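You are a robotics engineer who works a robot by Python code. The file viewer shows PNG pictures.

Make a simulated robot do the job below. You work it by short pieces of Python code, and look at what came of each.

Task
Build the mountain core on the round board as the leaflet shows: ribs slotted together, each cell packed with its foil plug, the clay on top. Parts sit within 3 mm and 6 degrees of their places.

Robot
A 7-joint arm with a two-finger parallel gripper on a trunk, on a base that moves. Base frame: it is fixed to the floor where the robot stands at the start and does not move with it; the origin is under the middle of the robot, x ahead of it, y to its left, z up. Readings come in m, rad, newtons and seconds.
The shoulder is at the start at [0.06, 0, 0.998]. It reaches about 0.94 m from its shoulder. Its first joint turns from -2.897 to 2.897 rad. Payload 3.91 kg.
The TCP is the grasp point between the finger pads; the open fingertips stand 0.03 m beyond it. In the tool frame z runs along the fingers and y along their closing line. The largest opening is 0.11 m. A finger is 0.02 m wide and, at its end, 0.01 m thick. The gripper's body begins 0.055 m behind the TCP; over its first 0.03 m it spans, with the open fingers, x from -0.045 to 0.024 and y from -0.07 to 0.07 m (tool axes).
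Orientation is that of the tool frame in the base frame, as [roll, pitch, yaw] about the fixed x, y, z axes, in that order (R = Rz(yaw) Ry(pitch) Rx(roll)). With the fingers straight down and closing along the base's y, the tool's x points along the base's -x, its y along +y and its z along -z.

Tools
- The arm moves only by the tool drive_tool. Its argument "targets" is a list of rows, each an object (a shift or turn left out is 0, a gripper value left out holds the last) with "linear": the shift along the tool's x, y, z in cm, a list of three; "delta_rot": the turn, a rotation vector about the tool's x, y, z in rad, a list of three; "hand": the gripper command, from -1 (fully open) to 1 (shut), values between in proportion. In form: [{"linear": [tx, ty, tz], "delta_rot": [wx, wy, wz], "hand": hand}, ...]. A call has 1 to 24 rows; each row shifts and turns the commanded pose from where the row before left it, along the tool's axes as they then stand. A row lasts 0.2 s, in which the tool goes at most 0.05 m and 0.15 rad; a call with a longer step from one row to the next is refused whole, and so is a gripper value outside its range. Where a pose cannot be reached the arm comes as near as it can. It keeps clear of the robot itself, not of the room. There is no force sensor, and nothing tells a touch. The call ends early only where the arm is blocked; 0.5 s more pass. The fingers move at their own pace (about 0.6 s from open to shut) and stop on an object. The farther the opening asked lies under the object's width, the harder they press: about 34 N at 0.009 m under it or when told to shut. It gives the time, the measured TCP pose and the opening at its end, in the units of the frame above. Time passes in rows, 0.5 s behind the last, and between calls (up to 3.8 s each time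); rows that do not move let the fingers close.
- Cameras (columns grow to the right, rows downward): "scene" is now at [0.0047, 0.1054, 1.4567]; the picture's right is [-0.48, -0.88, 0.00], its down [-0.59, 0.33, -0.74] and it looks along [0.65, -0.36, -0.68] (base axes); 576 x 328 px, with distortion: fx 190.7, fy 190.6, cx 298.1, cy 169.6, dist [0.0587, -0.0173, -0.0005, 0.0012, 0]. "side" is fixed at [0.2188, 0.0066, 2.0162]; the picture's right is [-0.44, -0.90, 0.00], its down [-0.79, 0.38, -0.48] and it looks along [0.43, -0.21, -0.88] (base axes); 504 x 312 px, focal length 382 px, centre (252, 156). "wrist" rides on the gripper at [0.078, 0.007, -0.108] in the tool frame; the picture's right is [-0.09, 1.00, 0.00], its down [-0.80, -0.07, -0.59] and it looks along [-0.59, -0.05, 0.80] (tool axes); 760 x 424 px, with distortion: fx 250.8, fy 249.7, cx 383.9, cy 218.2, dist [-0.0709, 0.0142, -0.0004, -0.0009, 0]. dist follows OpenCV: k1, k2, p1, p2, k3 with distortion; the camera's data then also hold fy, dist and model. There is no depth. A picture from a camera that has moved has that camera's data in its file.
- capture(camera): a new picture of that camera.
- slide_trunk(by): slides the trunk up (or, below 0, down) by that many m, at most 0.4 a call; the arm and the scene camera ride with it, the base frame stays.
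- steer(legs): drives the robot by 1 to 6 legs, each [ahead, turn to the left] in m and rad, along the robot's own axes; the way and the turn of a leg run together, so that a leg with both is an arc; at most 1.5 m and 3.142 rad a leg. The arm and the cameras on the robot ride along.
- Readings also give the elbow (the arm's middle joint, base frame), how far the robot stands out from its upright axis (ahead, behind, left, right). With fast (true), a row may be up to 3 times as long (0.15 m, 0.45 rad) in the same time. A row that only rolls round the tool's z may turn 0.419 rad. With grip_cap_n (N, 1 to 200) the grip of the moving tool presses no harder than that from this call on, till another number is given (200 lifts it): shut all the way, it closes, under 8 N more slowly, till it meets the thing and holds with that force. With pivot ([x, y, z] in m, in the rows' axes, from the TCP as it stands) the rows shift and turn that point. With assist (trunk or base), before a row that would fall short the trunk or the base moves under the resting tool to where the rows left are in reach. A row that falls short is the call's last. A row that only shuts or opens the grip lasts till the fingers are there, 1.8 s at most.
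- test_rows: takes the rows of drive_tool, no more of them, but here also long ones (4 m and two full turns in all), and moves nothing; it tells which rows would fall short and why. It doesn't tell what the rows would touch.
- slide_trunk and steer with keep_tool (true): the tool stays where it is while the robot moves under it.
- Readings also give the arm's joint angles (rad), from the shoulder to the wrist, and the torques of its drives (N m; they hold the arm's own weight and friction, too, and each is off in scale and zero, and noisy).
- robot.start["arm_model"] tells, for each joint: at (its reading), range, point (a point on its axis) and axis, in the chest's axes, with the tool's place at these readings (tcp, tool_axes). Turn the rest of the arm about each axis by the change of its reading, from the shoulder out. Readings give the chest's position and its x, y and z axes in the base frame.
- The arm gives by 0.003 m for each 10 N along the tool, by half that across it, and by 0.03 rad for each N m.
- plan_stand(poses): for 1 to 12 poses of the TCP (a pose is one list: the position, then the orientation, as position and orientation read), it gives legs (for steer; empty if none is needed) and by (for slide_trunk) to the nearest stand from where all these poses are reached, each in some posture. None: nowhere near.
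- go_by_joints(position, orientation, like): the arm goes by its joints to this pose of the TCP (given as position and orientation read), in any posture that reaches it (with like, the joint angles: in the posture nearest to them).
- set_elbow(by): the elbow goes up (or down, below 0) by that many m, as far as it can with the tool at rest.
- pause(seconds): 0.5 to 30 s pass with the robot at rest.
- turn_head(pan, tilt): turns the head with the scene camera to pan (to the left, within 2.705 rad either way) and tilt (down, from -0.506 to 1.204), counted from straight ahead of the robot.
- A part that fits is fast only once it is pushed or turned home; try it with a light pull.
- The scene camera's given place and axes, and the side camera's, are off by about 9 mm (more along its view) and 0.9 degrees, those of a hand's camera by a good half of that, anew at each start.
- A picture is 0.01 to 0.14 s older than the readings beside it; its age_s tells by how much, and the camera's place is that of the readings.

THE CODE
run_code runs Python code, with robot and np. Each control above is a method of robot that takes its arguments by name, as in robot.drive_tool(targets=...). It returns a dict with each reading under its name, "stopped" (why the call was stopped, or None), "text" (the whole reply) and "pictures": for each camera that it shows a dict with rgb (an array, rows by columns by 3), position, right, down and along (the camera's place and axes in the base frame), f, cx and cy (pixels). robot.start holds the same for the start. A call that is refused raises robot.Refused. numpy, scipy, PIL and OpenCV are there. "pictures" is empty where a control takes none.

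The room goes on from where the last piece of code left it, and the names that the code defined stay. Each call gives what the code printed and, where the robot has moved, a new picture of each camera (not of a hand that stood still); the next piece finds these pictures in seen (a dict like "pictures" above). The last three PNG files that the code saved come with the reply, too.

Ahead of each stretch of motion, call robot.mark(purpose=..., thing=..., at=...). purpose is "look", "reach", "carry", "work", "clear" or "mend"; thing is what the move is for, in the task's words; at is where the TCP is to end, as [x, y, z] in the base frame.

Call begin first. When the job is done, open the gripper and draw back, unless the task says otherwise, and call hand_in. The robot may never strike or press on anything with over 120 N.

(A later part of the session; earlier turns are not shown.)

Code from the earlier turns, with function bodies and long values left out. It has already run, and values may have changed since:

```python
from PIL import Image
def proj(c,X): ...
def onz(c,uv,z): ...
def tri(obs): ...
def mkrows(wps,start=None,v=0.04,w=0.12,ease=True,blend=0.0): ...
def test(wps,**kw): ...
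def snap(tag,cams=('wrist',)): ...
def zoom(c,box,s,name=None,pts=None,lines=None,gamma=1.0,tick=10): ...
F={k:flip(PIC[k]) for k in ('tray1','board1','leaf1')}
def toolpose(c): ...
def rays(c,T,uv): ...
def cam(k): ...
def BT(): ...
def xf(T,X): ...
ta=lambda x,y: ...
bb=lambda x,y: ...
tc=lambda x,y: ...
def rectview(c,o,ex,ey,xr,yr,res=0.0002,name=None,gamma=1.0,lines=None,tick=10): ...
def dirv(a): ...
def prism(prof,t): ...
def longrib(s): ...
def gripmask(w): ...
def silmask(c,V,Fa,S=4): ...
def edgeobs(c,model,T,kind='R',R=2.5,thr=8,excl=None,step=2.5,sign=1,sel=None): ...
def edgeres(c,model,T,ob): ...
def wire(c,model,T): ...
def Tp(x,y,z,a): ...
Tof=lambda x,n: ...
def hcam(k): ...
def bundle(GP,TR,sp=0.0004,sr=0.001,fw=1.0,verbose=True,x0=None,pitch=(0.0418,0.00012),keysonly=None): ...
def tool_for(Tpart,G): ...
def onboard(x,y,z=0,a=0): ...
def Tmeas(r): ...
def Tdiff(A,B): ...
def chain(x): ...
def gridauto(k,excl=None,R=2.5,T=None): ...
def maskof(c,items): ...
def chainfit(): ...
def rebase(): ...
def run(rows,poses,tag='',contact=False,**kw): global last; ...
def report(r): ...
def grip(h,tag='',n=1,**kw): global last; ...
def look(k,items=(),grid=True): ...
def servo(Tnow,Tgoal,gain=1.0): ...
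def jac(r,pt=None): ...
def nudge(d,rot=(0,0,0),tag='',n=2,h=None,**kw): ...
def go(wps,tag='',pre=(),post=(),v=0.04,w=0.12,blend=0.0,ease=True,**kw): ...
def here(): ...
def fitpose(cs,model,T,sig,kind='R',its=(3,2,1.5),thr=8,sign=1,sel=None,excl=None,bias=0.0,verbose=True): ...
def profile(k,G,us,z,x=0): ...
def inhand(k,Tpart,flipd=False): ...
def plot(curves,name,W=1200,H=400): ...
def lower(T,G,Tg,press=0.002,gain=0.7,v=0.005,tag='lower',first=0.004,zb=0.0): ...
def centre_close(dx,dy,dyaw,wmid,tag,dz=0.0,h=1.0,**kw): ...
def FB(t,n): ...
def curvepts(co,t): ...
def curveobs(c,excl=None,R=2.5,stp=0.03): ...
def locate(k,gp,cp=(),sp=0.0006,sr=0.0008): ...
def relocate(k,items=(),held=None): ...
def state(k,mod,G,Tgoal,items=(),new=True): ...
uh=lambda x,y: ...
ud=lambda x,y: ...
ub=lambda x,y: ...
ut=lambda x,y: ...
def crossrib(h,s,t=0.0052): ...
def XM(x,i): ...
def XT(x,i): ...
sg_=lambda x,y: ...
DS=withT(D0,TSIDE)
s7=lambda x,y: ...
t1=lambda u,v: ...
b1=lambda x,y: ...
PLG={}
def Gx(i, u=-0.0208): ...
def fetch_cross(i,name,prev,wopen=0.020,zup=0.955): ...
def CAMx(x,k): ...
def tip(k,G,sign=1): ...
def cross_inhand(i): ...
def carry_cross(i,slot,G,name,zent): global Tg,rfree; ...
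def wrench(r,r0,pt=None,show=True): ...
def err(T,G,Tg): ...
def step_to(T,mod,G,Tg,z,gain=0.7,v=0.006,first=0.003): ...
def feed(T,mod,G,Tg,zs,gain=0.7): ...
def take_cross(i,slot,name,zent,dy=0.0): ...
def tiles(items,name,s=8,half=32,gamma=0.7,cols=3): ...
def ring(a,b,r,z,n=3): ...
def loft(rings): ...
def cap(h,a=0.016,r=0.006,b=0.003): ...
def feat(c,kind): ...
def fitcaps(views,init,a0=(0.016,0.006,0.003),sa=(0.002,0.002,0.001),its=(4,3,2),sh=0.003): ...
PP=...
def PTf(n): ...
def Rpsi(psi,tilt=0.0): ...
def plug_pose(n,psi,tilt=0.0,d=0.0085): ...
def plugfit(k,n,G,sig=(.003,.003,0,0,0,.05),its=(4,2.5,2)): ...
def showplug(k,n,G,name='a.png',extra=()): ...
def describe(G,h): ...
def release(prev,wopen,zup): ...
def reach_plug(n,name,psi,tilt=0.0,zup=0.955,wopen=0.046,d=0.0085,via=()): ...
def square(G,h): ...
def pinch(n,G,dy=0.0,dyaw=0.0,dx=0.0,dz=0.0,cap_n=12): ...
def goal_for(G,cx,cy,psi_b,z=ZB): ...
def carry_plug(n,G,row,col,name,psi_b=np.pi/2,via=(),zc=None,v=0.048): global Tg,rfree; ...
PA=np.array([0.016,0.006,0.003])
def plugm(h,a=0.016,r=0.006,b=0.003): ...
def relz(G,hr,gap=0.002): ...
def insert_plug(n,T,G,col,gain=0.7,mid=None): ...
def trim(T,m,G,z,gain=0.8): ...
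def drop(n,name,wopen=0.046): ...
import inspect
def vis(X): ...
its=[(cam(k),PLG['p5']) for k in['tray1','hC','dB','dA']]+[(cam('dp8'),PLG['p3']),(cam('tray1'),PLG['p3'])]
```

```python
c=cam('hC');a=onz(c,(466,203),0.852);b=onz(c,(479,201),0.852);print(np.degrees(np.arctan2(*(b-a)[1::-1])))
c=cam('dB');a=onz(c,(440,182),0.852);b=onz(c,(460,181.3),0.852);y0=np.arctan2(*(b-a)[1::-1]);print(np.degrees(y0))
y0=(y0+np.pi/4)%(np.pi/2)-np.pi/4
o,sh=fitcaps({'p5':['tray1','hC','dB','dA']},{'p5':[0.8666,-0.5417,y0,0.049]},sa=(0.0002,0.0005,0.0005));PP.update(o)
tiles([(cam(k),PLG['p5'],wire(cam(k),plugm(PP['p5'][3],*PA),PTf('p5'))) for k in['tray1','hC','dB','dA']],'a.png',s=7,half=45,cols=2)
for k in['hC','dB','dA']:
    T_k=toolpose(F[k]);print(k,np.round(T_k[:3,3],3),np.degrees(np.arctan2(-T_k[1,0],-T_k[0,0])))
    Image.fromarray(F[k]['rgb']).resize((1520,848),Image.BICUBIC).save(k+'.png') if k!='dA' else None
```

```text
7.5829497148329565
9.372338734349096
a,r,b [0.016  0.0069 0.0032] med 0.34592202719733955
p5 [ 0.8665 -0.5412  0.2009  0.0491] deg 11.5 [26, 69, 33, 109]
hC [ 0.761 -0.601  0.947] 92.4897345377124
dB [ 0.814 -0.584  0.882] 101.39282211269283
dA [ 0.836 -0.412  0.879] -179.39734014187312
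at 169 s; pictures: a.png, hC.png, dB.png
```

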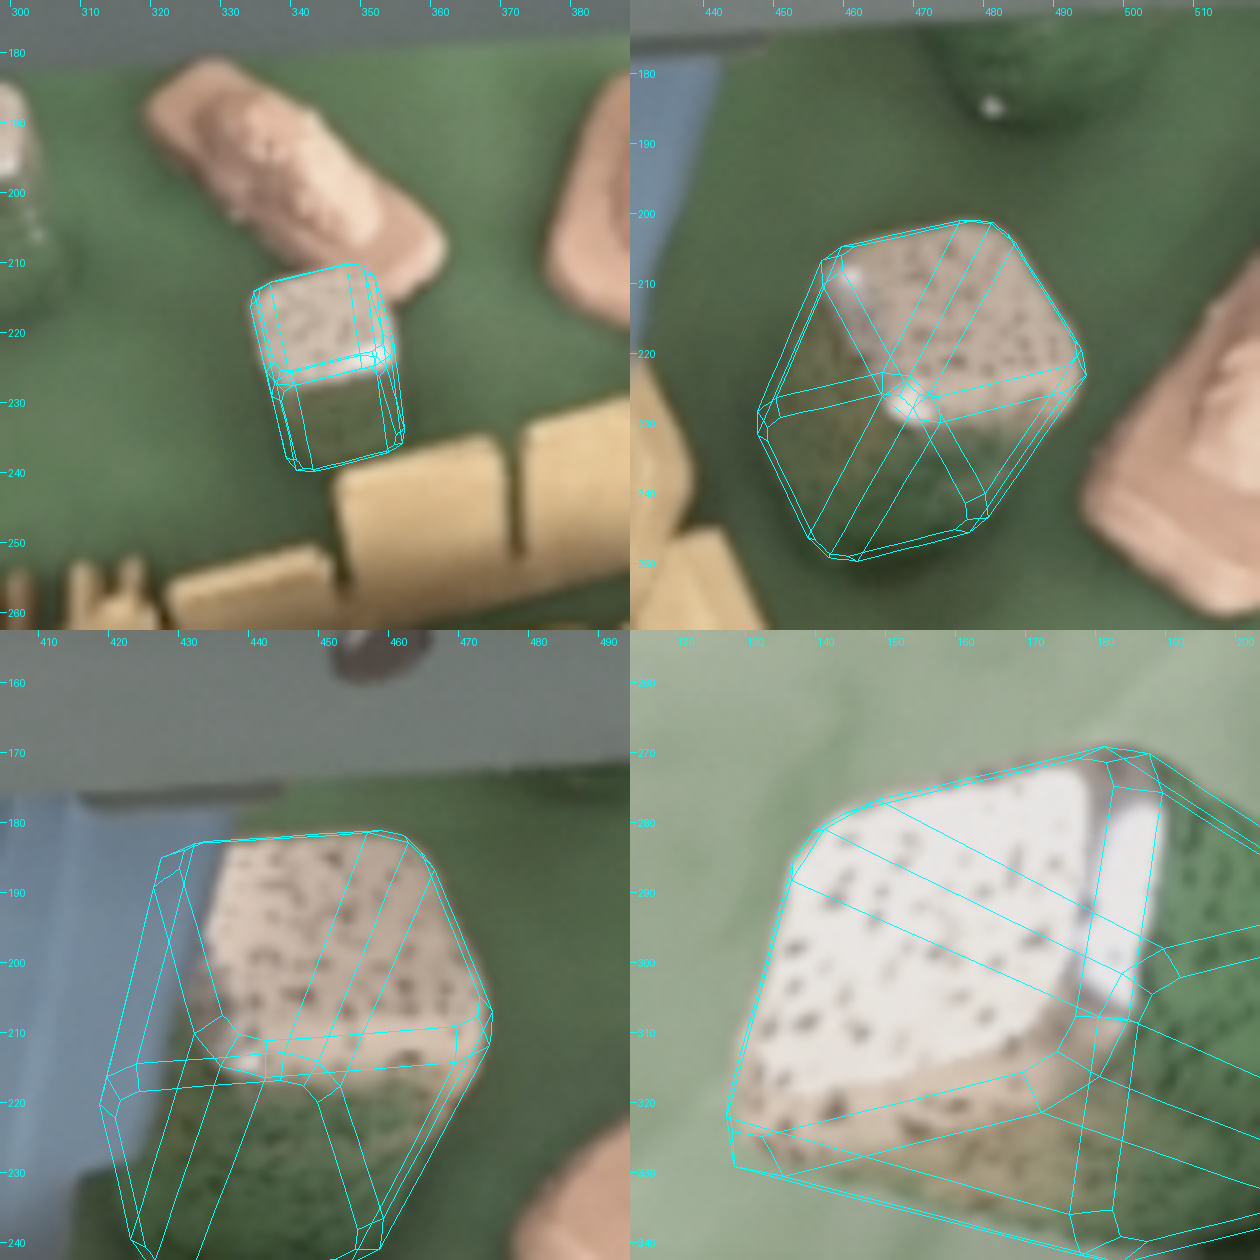

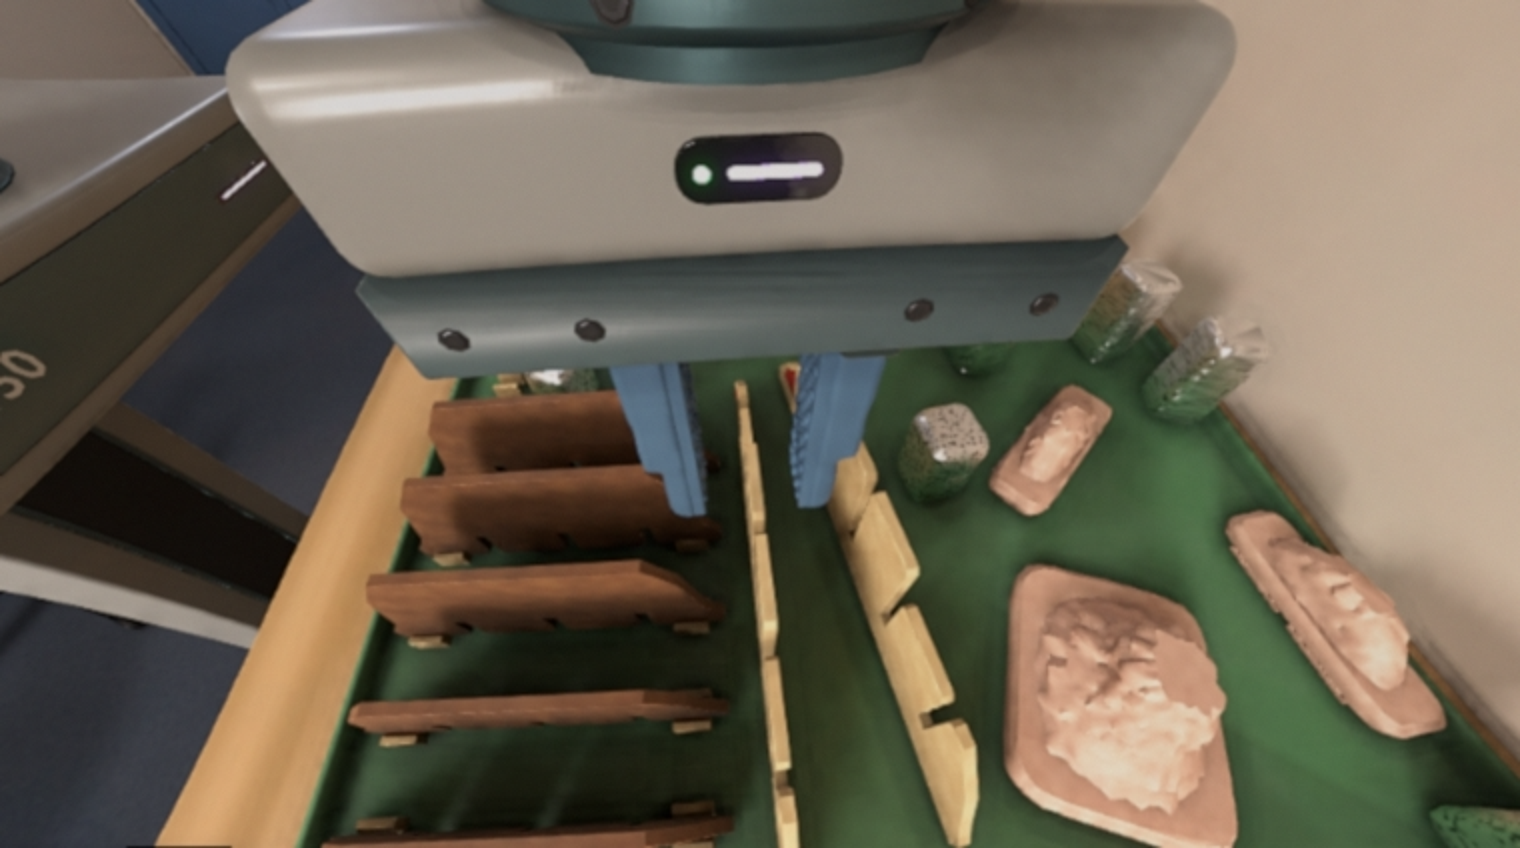

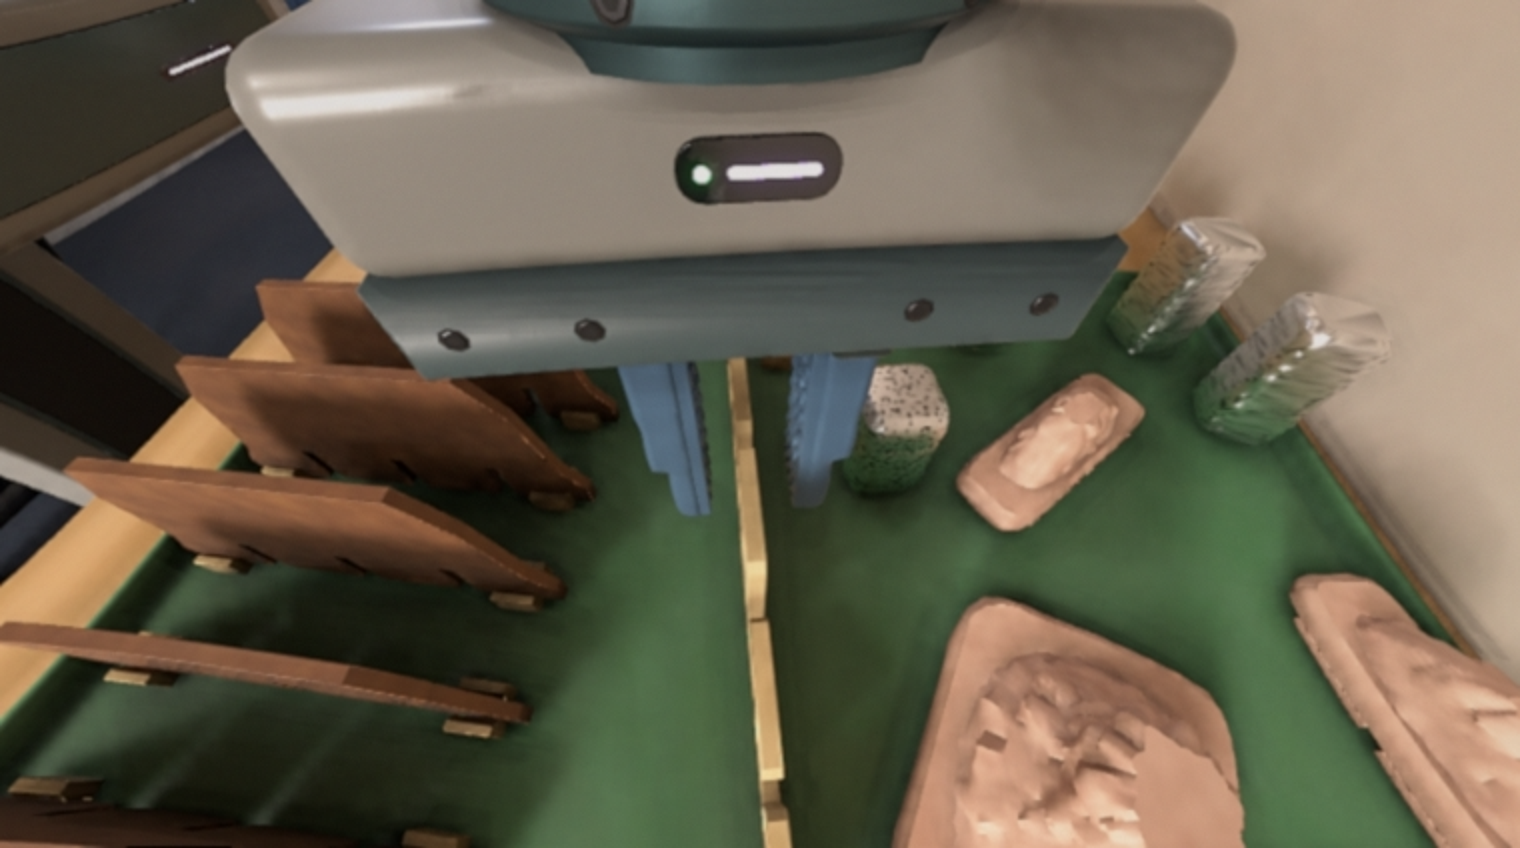

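```python
G=reach_plug('p5','first medium foil plug',np.radians(101.5))
```

```text
to p5 rows 20
t 173.4 pos [ 0.8685 -0.5418  0.8786] meas-cmd [ 2.28 -0.19  2.05  0.06  0.22 -0.09] w 0.0462 stop None
   q [0.609, 1.082, 0.799, 1.431, -0.852, 0.998, -1.393] tau [0.45, -17.54, 4.54, -3.91, -0.11, -0.03, -0.04]
fit n [50] med 0.55 d mm [-0.92 -1.21  0.  ] deg [0.   0.   2.32] sd [0.11 0.11 0.  ] [0.   0.   0.89]
plug top in tool mm [ 0.6  3.4 23.7] face angle 2.4
at 173 s; pictures: scene, wrist, side, a.png
```

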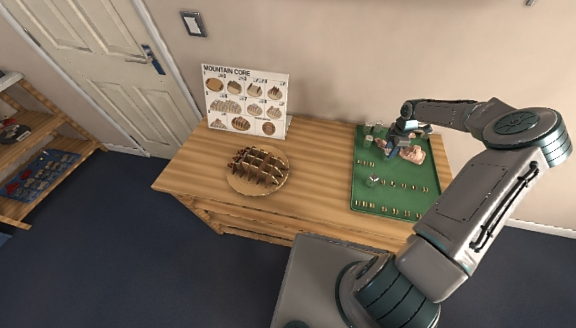

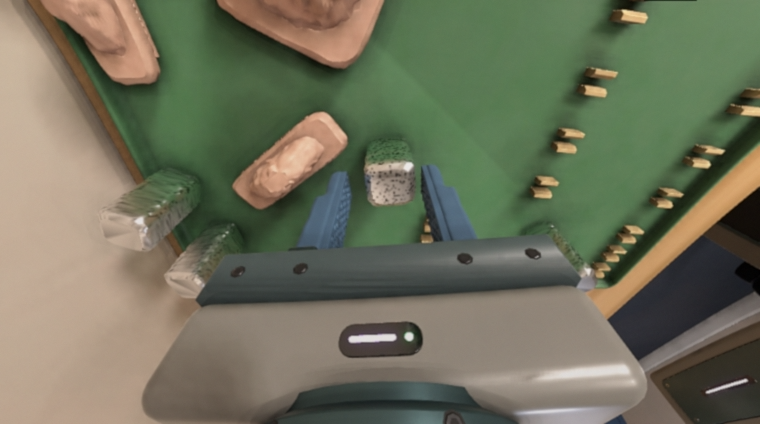

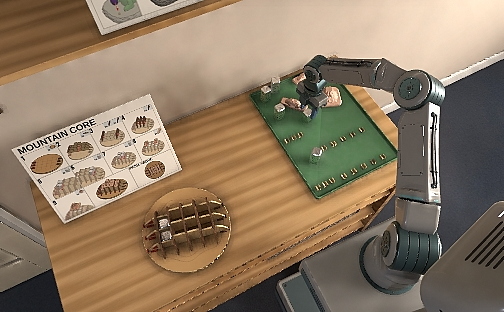

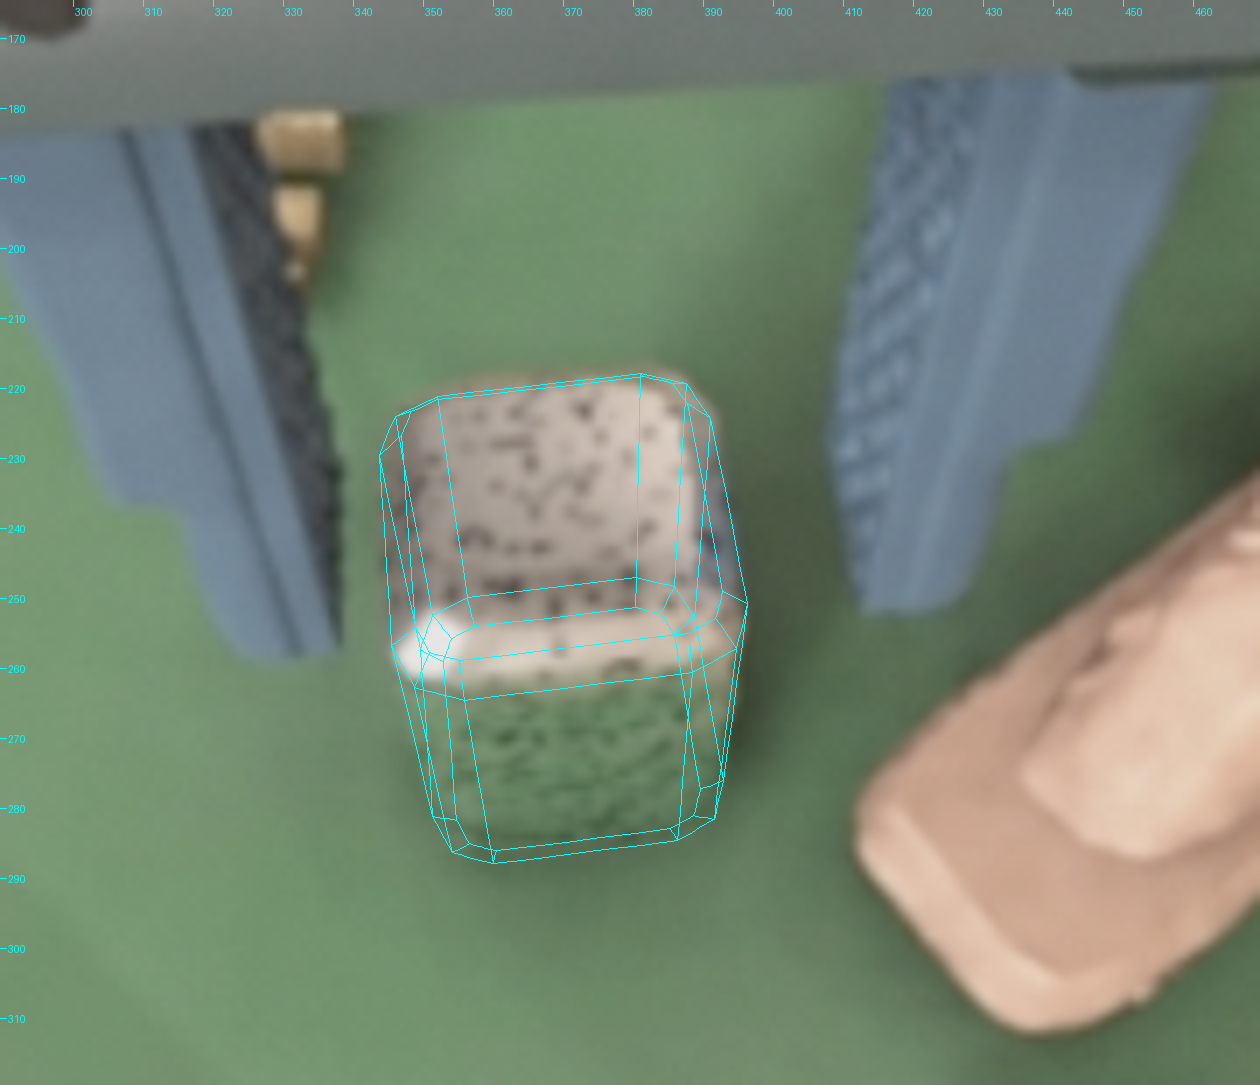

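```python
G=pinch('p5',G,dy=0.003,dz=0.002)
```

```text
pinch rows 3
t 175.3 pos [ 0.8653 -0.5409  0.8756] meas-cmd [ 1.72  1.18  0.75 -0.01  0.23 -0.13] w 0.0322 stop None
   q [0.611, 1.08, 0.794, 1.447, -0.855, 0.986, -1.384] tau [0.73, -17.29, 4.4, -4.08, 0.07, 0.14, -0.03]
fit n [34] med 0.3 d mm [1.77 1.21 0.  ] deg [0. 0. 0.] sd [0.58 0.09 0.  ] [0. 0. 0.]
plug top in tool mm [ 1.  -1.8 20.7] face angle 0.0
at 175 s; pictures: scene, wrist, side, a.png
```

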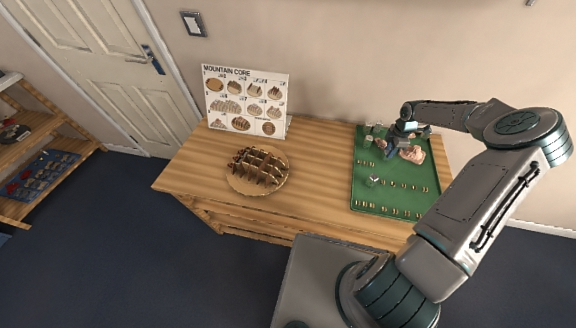

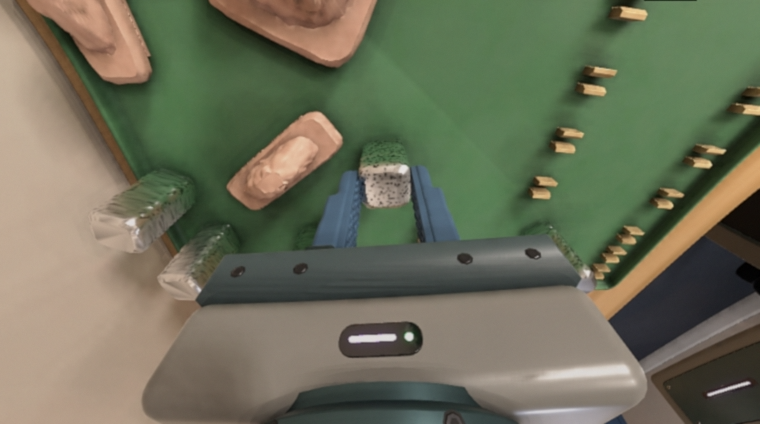

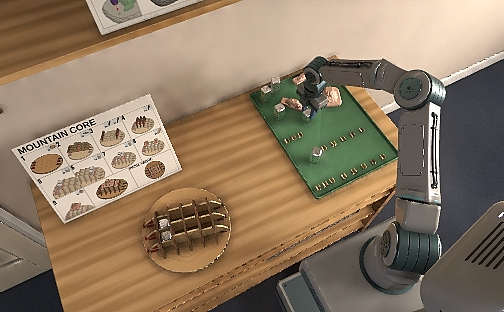

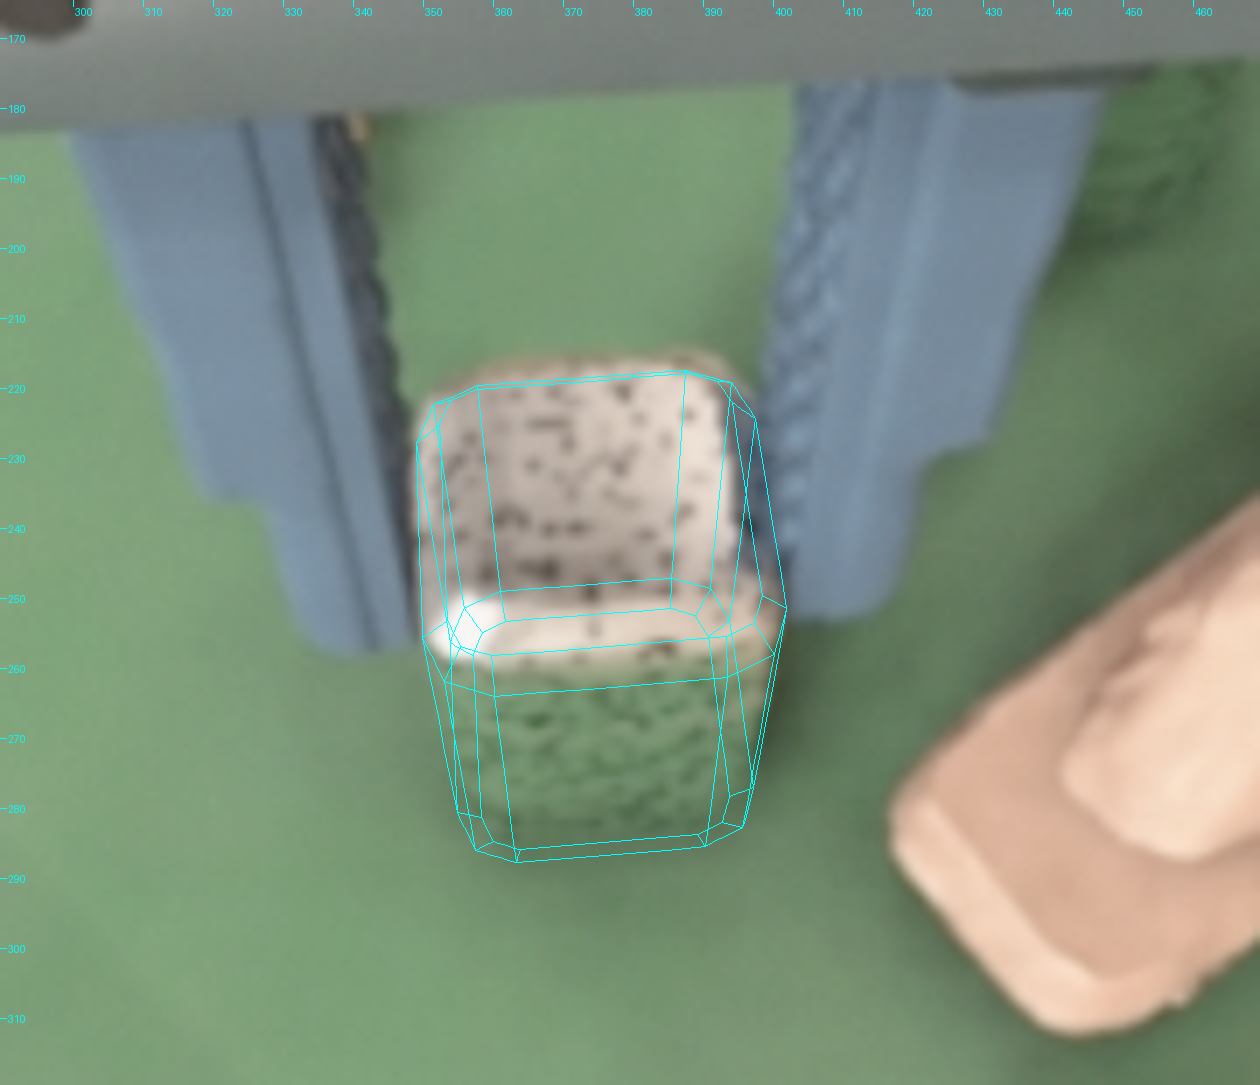

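```python
describe(G,PP['p5'][3])
def farfit(k,n,G,its=(5,3,2)):
    """slide the held plug along its level axis across the closing line till its far top edge matches"""
    h=PP[n][3];m=cap(h,*PA);i=int(np.argmin(abs(G[1,:2])));sig=[0]*6;sig[i]=0.004
    sel=lambda v:(G[:3,:3]@(v-np.array([0,0,h])))[0]<0 and abs(v[1-i])<0.0095
    return fitpose([hcam(k)],m,G,sig,kind='B',thr=6,its=its,sel=sel,sign=0)
G2=farfit('gp5','p5',G);describe(G2,PP['p5'][3]);showplug('gp5','p5',G2)
print(toolpose(F['gp5'])@G2, PP['p5'])
```

```text
plug top in tool mm [ 2.2  0.  20.7] face angle 0.0
fit n [19] med 0.3 d mm [0.   1.23 0.  ] deg [0. 0. 0.] sd [0.   0.12 0.  ] [0. 0. 0.]
plug top in tool mm [ 1.   0.  20.7] face angle 0.0
[[ 0.9803 -0.1973  0.0033  0.8656]
 [ 0.1973  0.9803  0.0007 -0.5414]
 [-0.0034  0.      1.      0.806 ]
 [ 0.      0.      0.      1.    ]] [ 0.8665 -0.5412  0.2009  0.0491]
at 175 s; pictures: a.png
```

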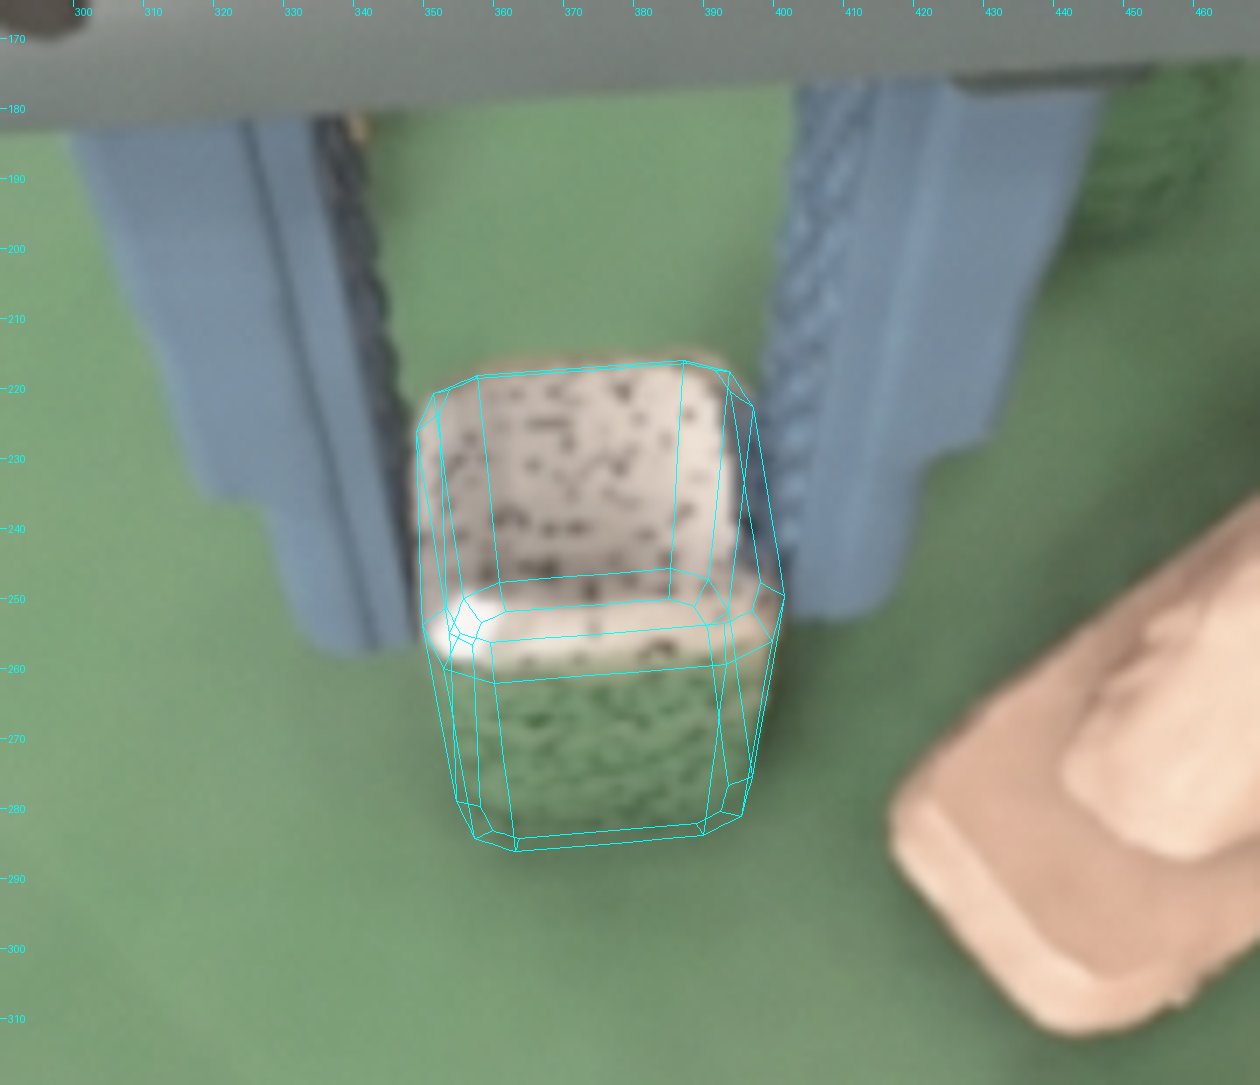

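```python
G=G2.copy();G[0,3]-=0.0008;describe(G,PP['p5'][3])
T=carry_plug('p5',G,0.5,-1.5,'first medium foil plug',zc=0.978)
```

```text
plug top in tool mm [ 0.2  0.  20.7] face angle 0.0
carry rows 16
t 179.4 pos [ 0.6757 -0.0406  0.9694] meas-cmd [-0.17  1.12  2.62  0.1   0.19  0.2 ] w 0.0322 stop None
   q [-0.295, 0.857, 0.813, 1.557, -0.688, 1.033, -0.127] tau [0.79, -16.0, 4.15, -4.14, 0.12, -0.03, -0.05]
locate n 0 121 med px 0.2 shift [-0.21 -0.29 -0.36  0.01  0.    0.  ]
part - goal (mm, deg; board axes) [-0.92  0.97 82.54  0.12  0.2   0.23]
fit n [42] med 0.29 d mm [0.21 0.86 0.  ] deg [0. 0. 0.] sd [0.37 0.08 0.  ] [0. 0. 0.]
plug top in tool mm [-0.7 -0.2 20.7] face angle 0.0
at 179 s; pictures: scene, wrist, side, a.png, b.png
```

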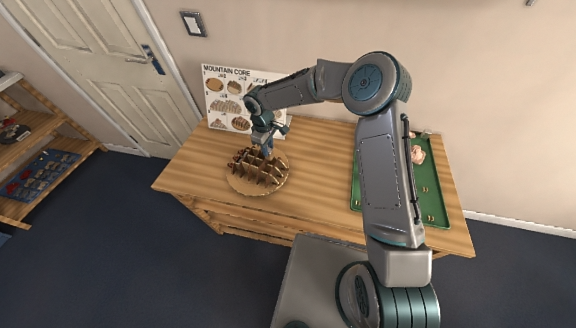

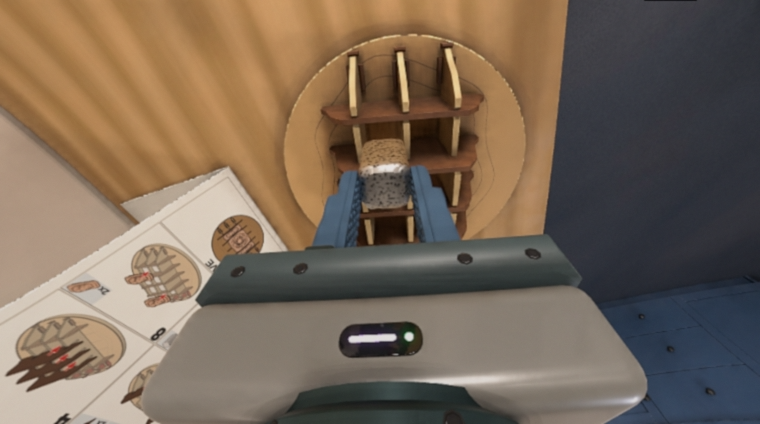

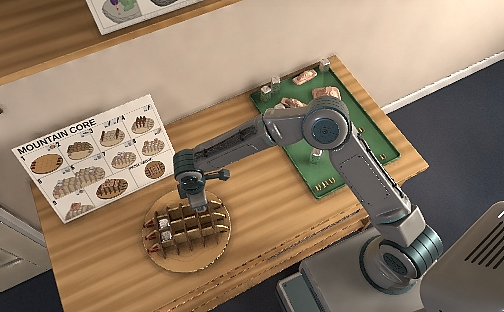

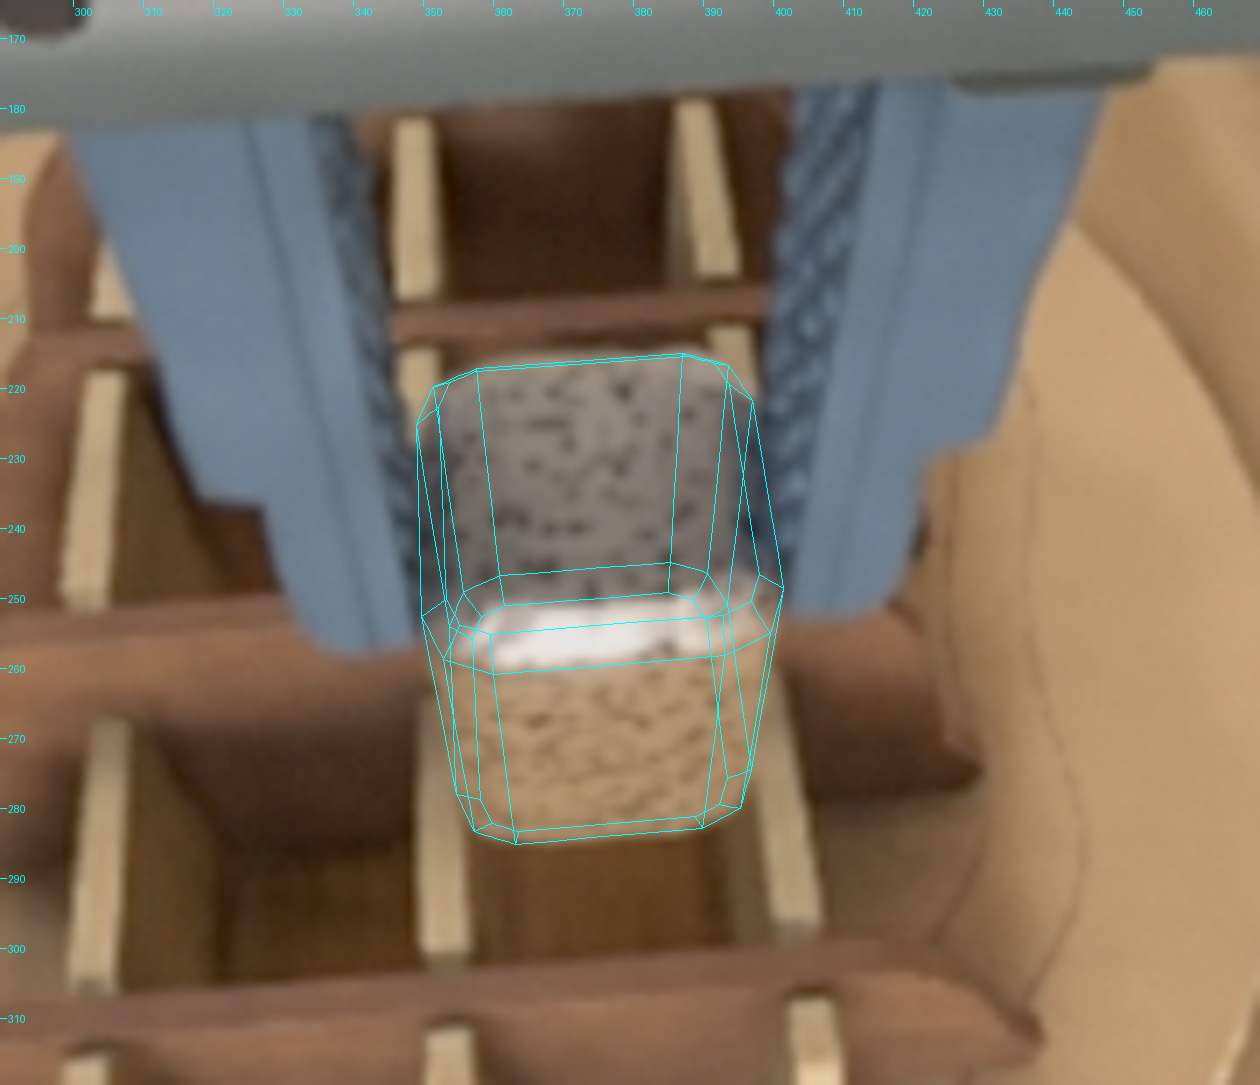

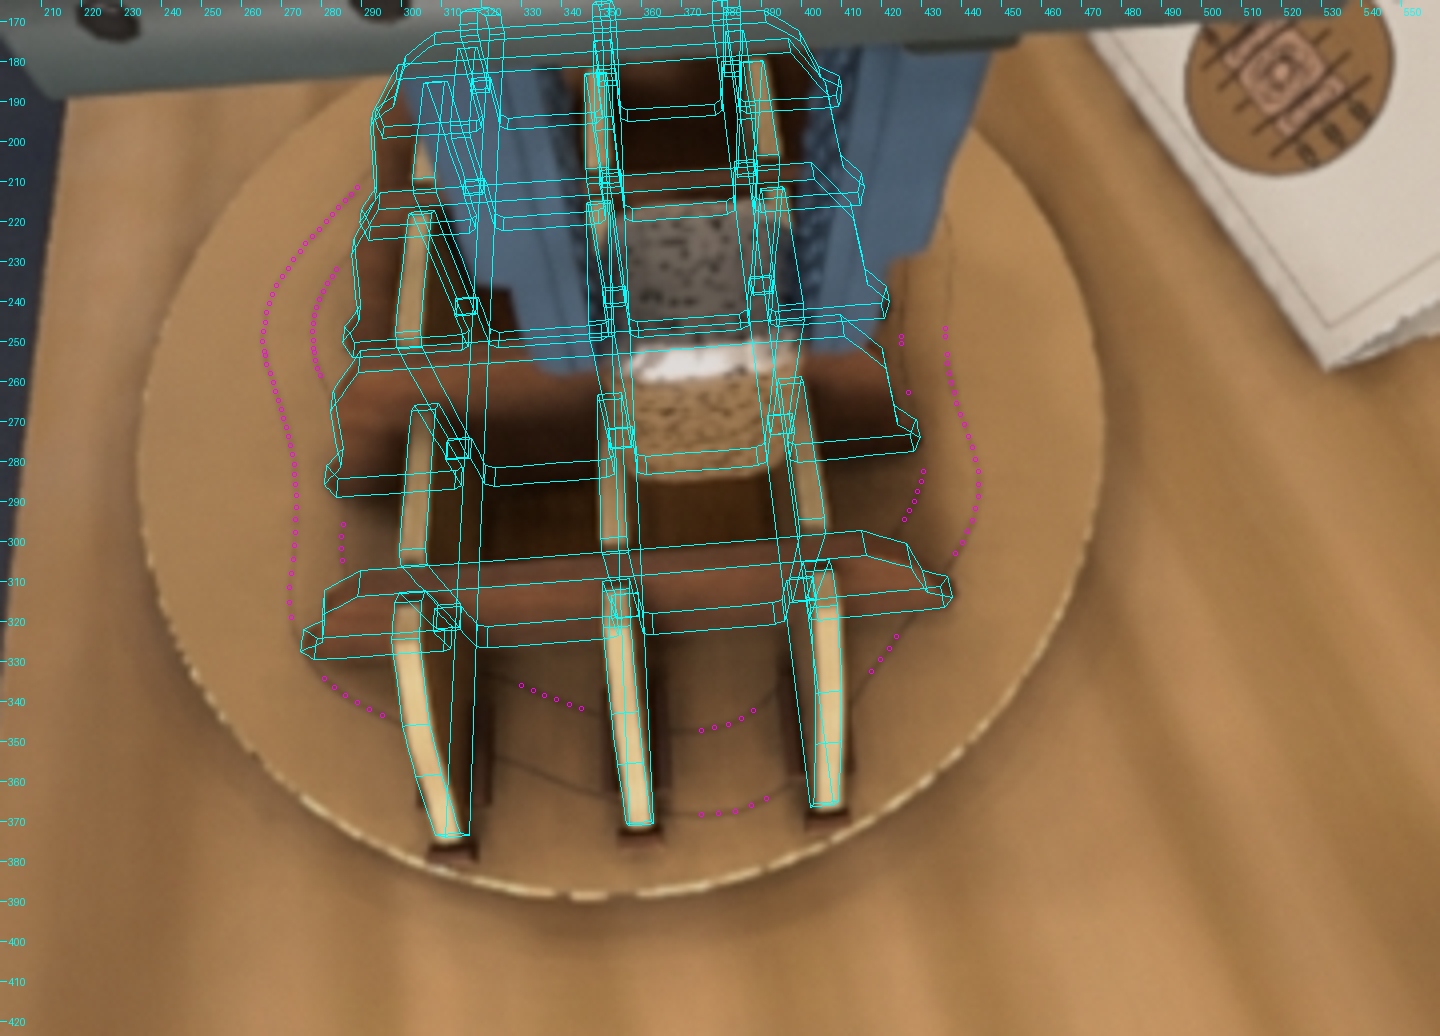

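```python
G[0,3]-=0.0005
T=insert_plug('p5',T,G,-1.5,gain=0.7)
```

```text
release height 0.01956564542665383
down rows 7
t 181.3 pos [ 0.6768 -0.0414  0.9037] meas-cmd [0.86 0.97 0.84 0.13 0.29 0.36] w 0.0322 stop None
   q [-0.332, 0.942, 0.738, 1.578, -0.747, 0.922, -0.093] tau [0.23, -16.88, 4.27, -3.83, 0.08, -0.03, 0.0]
locate n 0 83 med px 0.21 shift [-0.26 -0.42 -0.    0.    0.   -0.02]
part - goal (mm, deg; board axes) [ 0.89 -0.11 18.27  0.02  0.2   0.21]
force on tool (board axes) [ 0.66 -0.01 -0.92  0.02  0.23  0.03]
fit n [41] med 0.54 d mm [ 0.03 -0.23  0.  ] deg [0. 0. 0.] sd [0.37 0.1  0.  ] [0. 0. 0.]
plug top in tool mm [-0.1 -0.  20.7] face angle 0.0
at 181 s; pictures: scene, wrist, side, a.png
```

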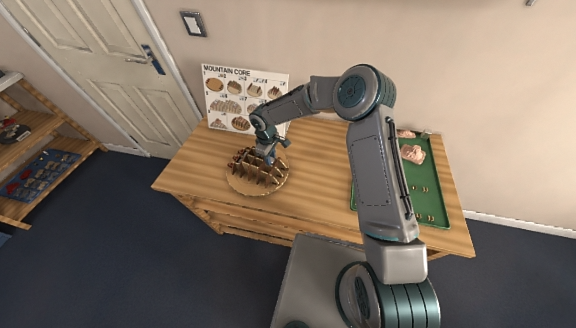

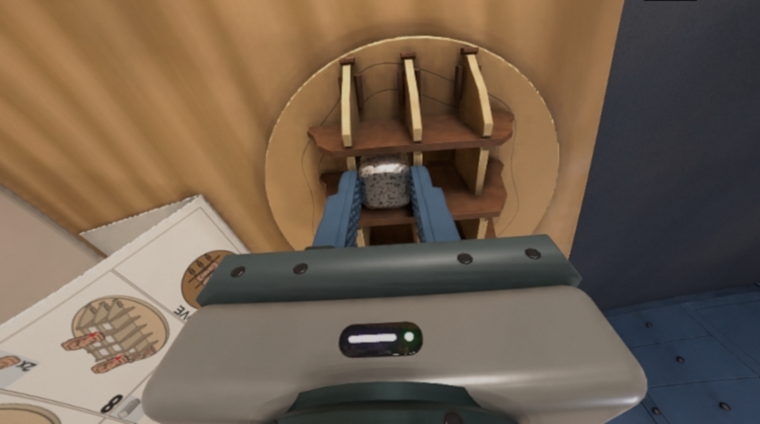

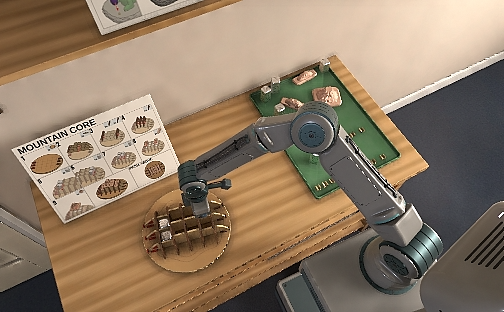

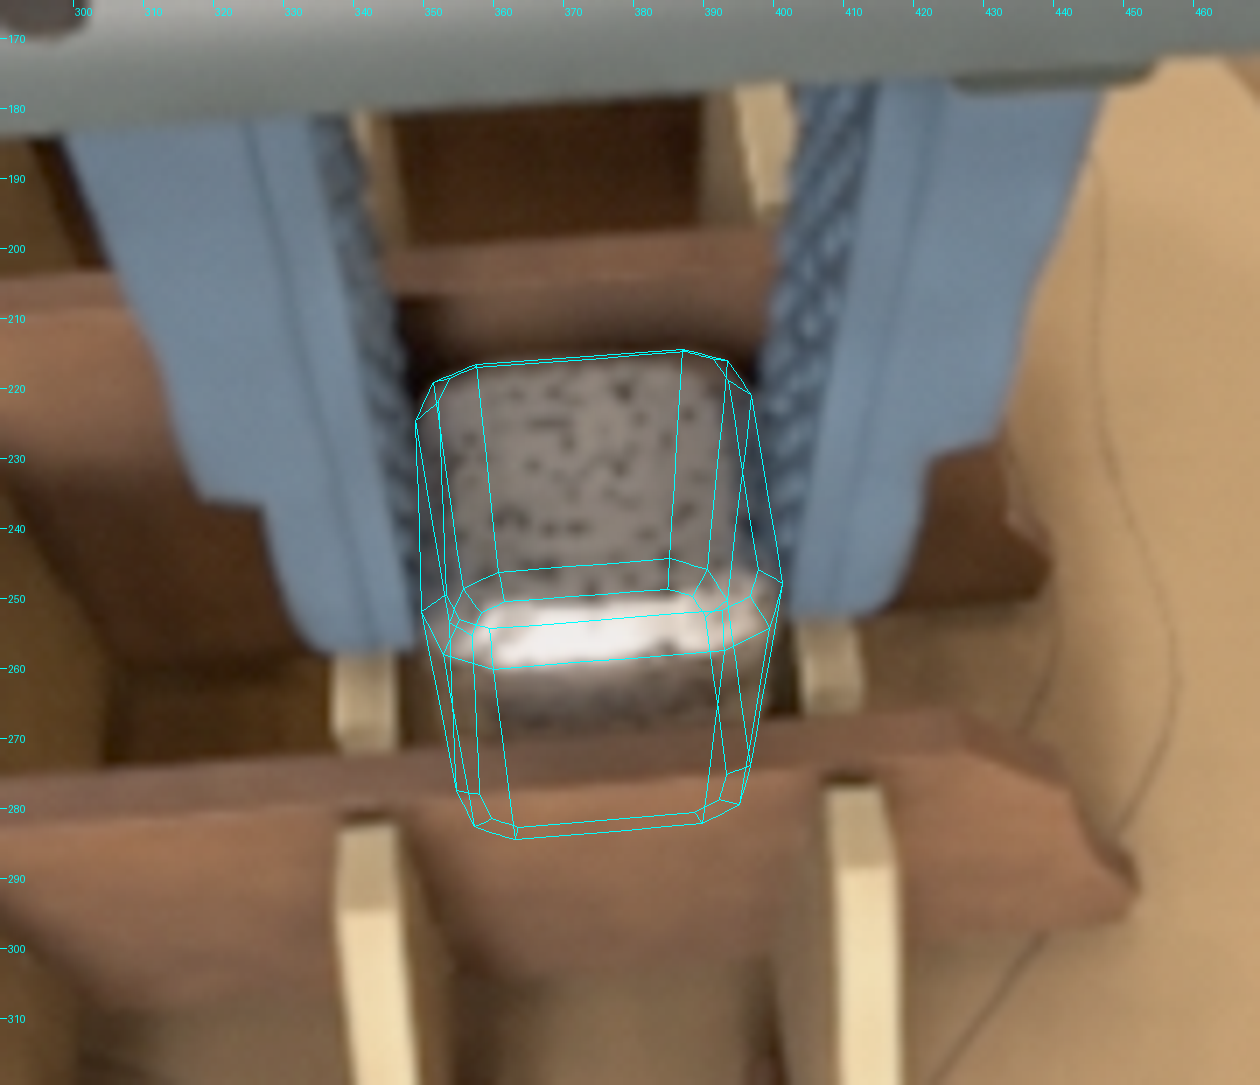

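```python
drop('p5','first medium foil plug')
print(type(DS), [k for k in DS] if isinstance(DS,dict) else '')
print(vis(PLG['p3']-[0,0,0.03]))
tiles([(cam('dp8'),PLG['p3']-[0,0,.025]),(cam('gp8'),PLG['p3']-[0,0,.025]),(cam('board1'),PLG['p3']-[0,0,.025]),(cam('hC'),PLG['p3']-[0,0,.045])],'b.png',s=7,half=45,cols=2)
sd=snap('side') if False else None
```

```text
t 181.9 pos [ 0.6778 -0.0436  0.9038] meas-cmd [ 1.43 -0.73  0.67  0.1   0.32  0.37] w 0.046 stop None
   q [-0.33, 0.942, 0.738, 1.58, -0.747, 0.922, -0.094] tau [0.6, -16.93, 4.21, -4.03, 0.05, 0.07, 0.02]
locate n 0 76 med px 0.21 shift [-0.68  0.   -0.52  0.01  0.01 -0.02]
<class 'dict'> ['position', 'right', 'down', 'along', 'f', 'cx', 'cy', 'age_s', 'rgb']
[('board1', 0.92, 717, 115), ('pX4_1', 0.994, 665, 38), ('s1', 0.992, 671, 32), ('s2', 0.988, 678, 19), ('s3', 0.986, 682, 12), ('pX2_1', 0.975, 630, 64), ('s7', 0.973, 635, 57), ('s8', 0.966, 645, 44), ('s9', 0.96, 653, 34), ('s10', 0.958, 656, 30), ('pX1_1', 0.947, 618, 64), ('s11', 0.941, 621, 57), ('s12', 0.933, 630, 43), ('s13', 0.928, 638, 33), ('s14', 0.927, 637, 29), ('s18', 0.896, 625, 28), ('dp8', 0.436, 680, 135), ('gp8', 0.436, 678, 131)]
at 182 s; pictures: scene, wrist, side, a.png, b.png
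```

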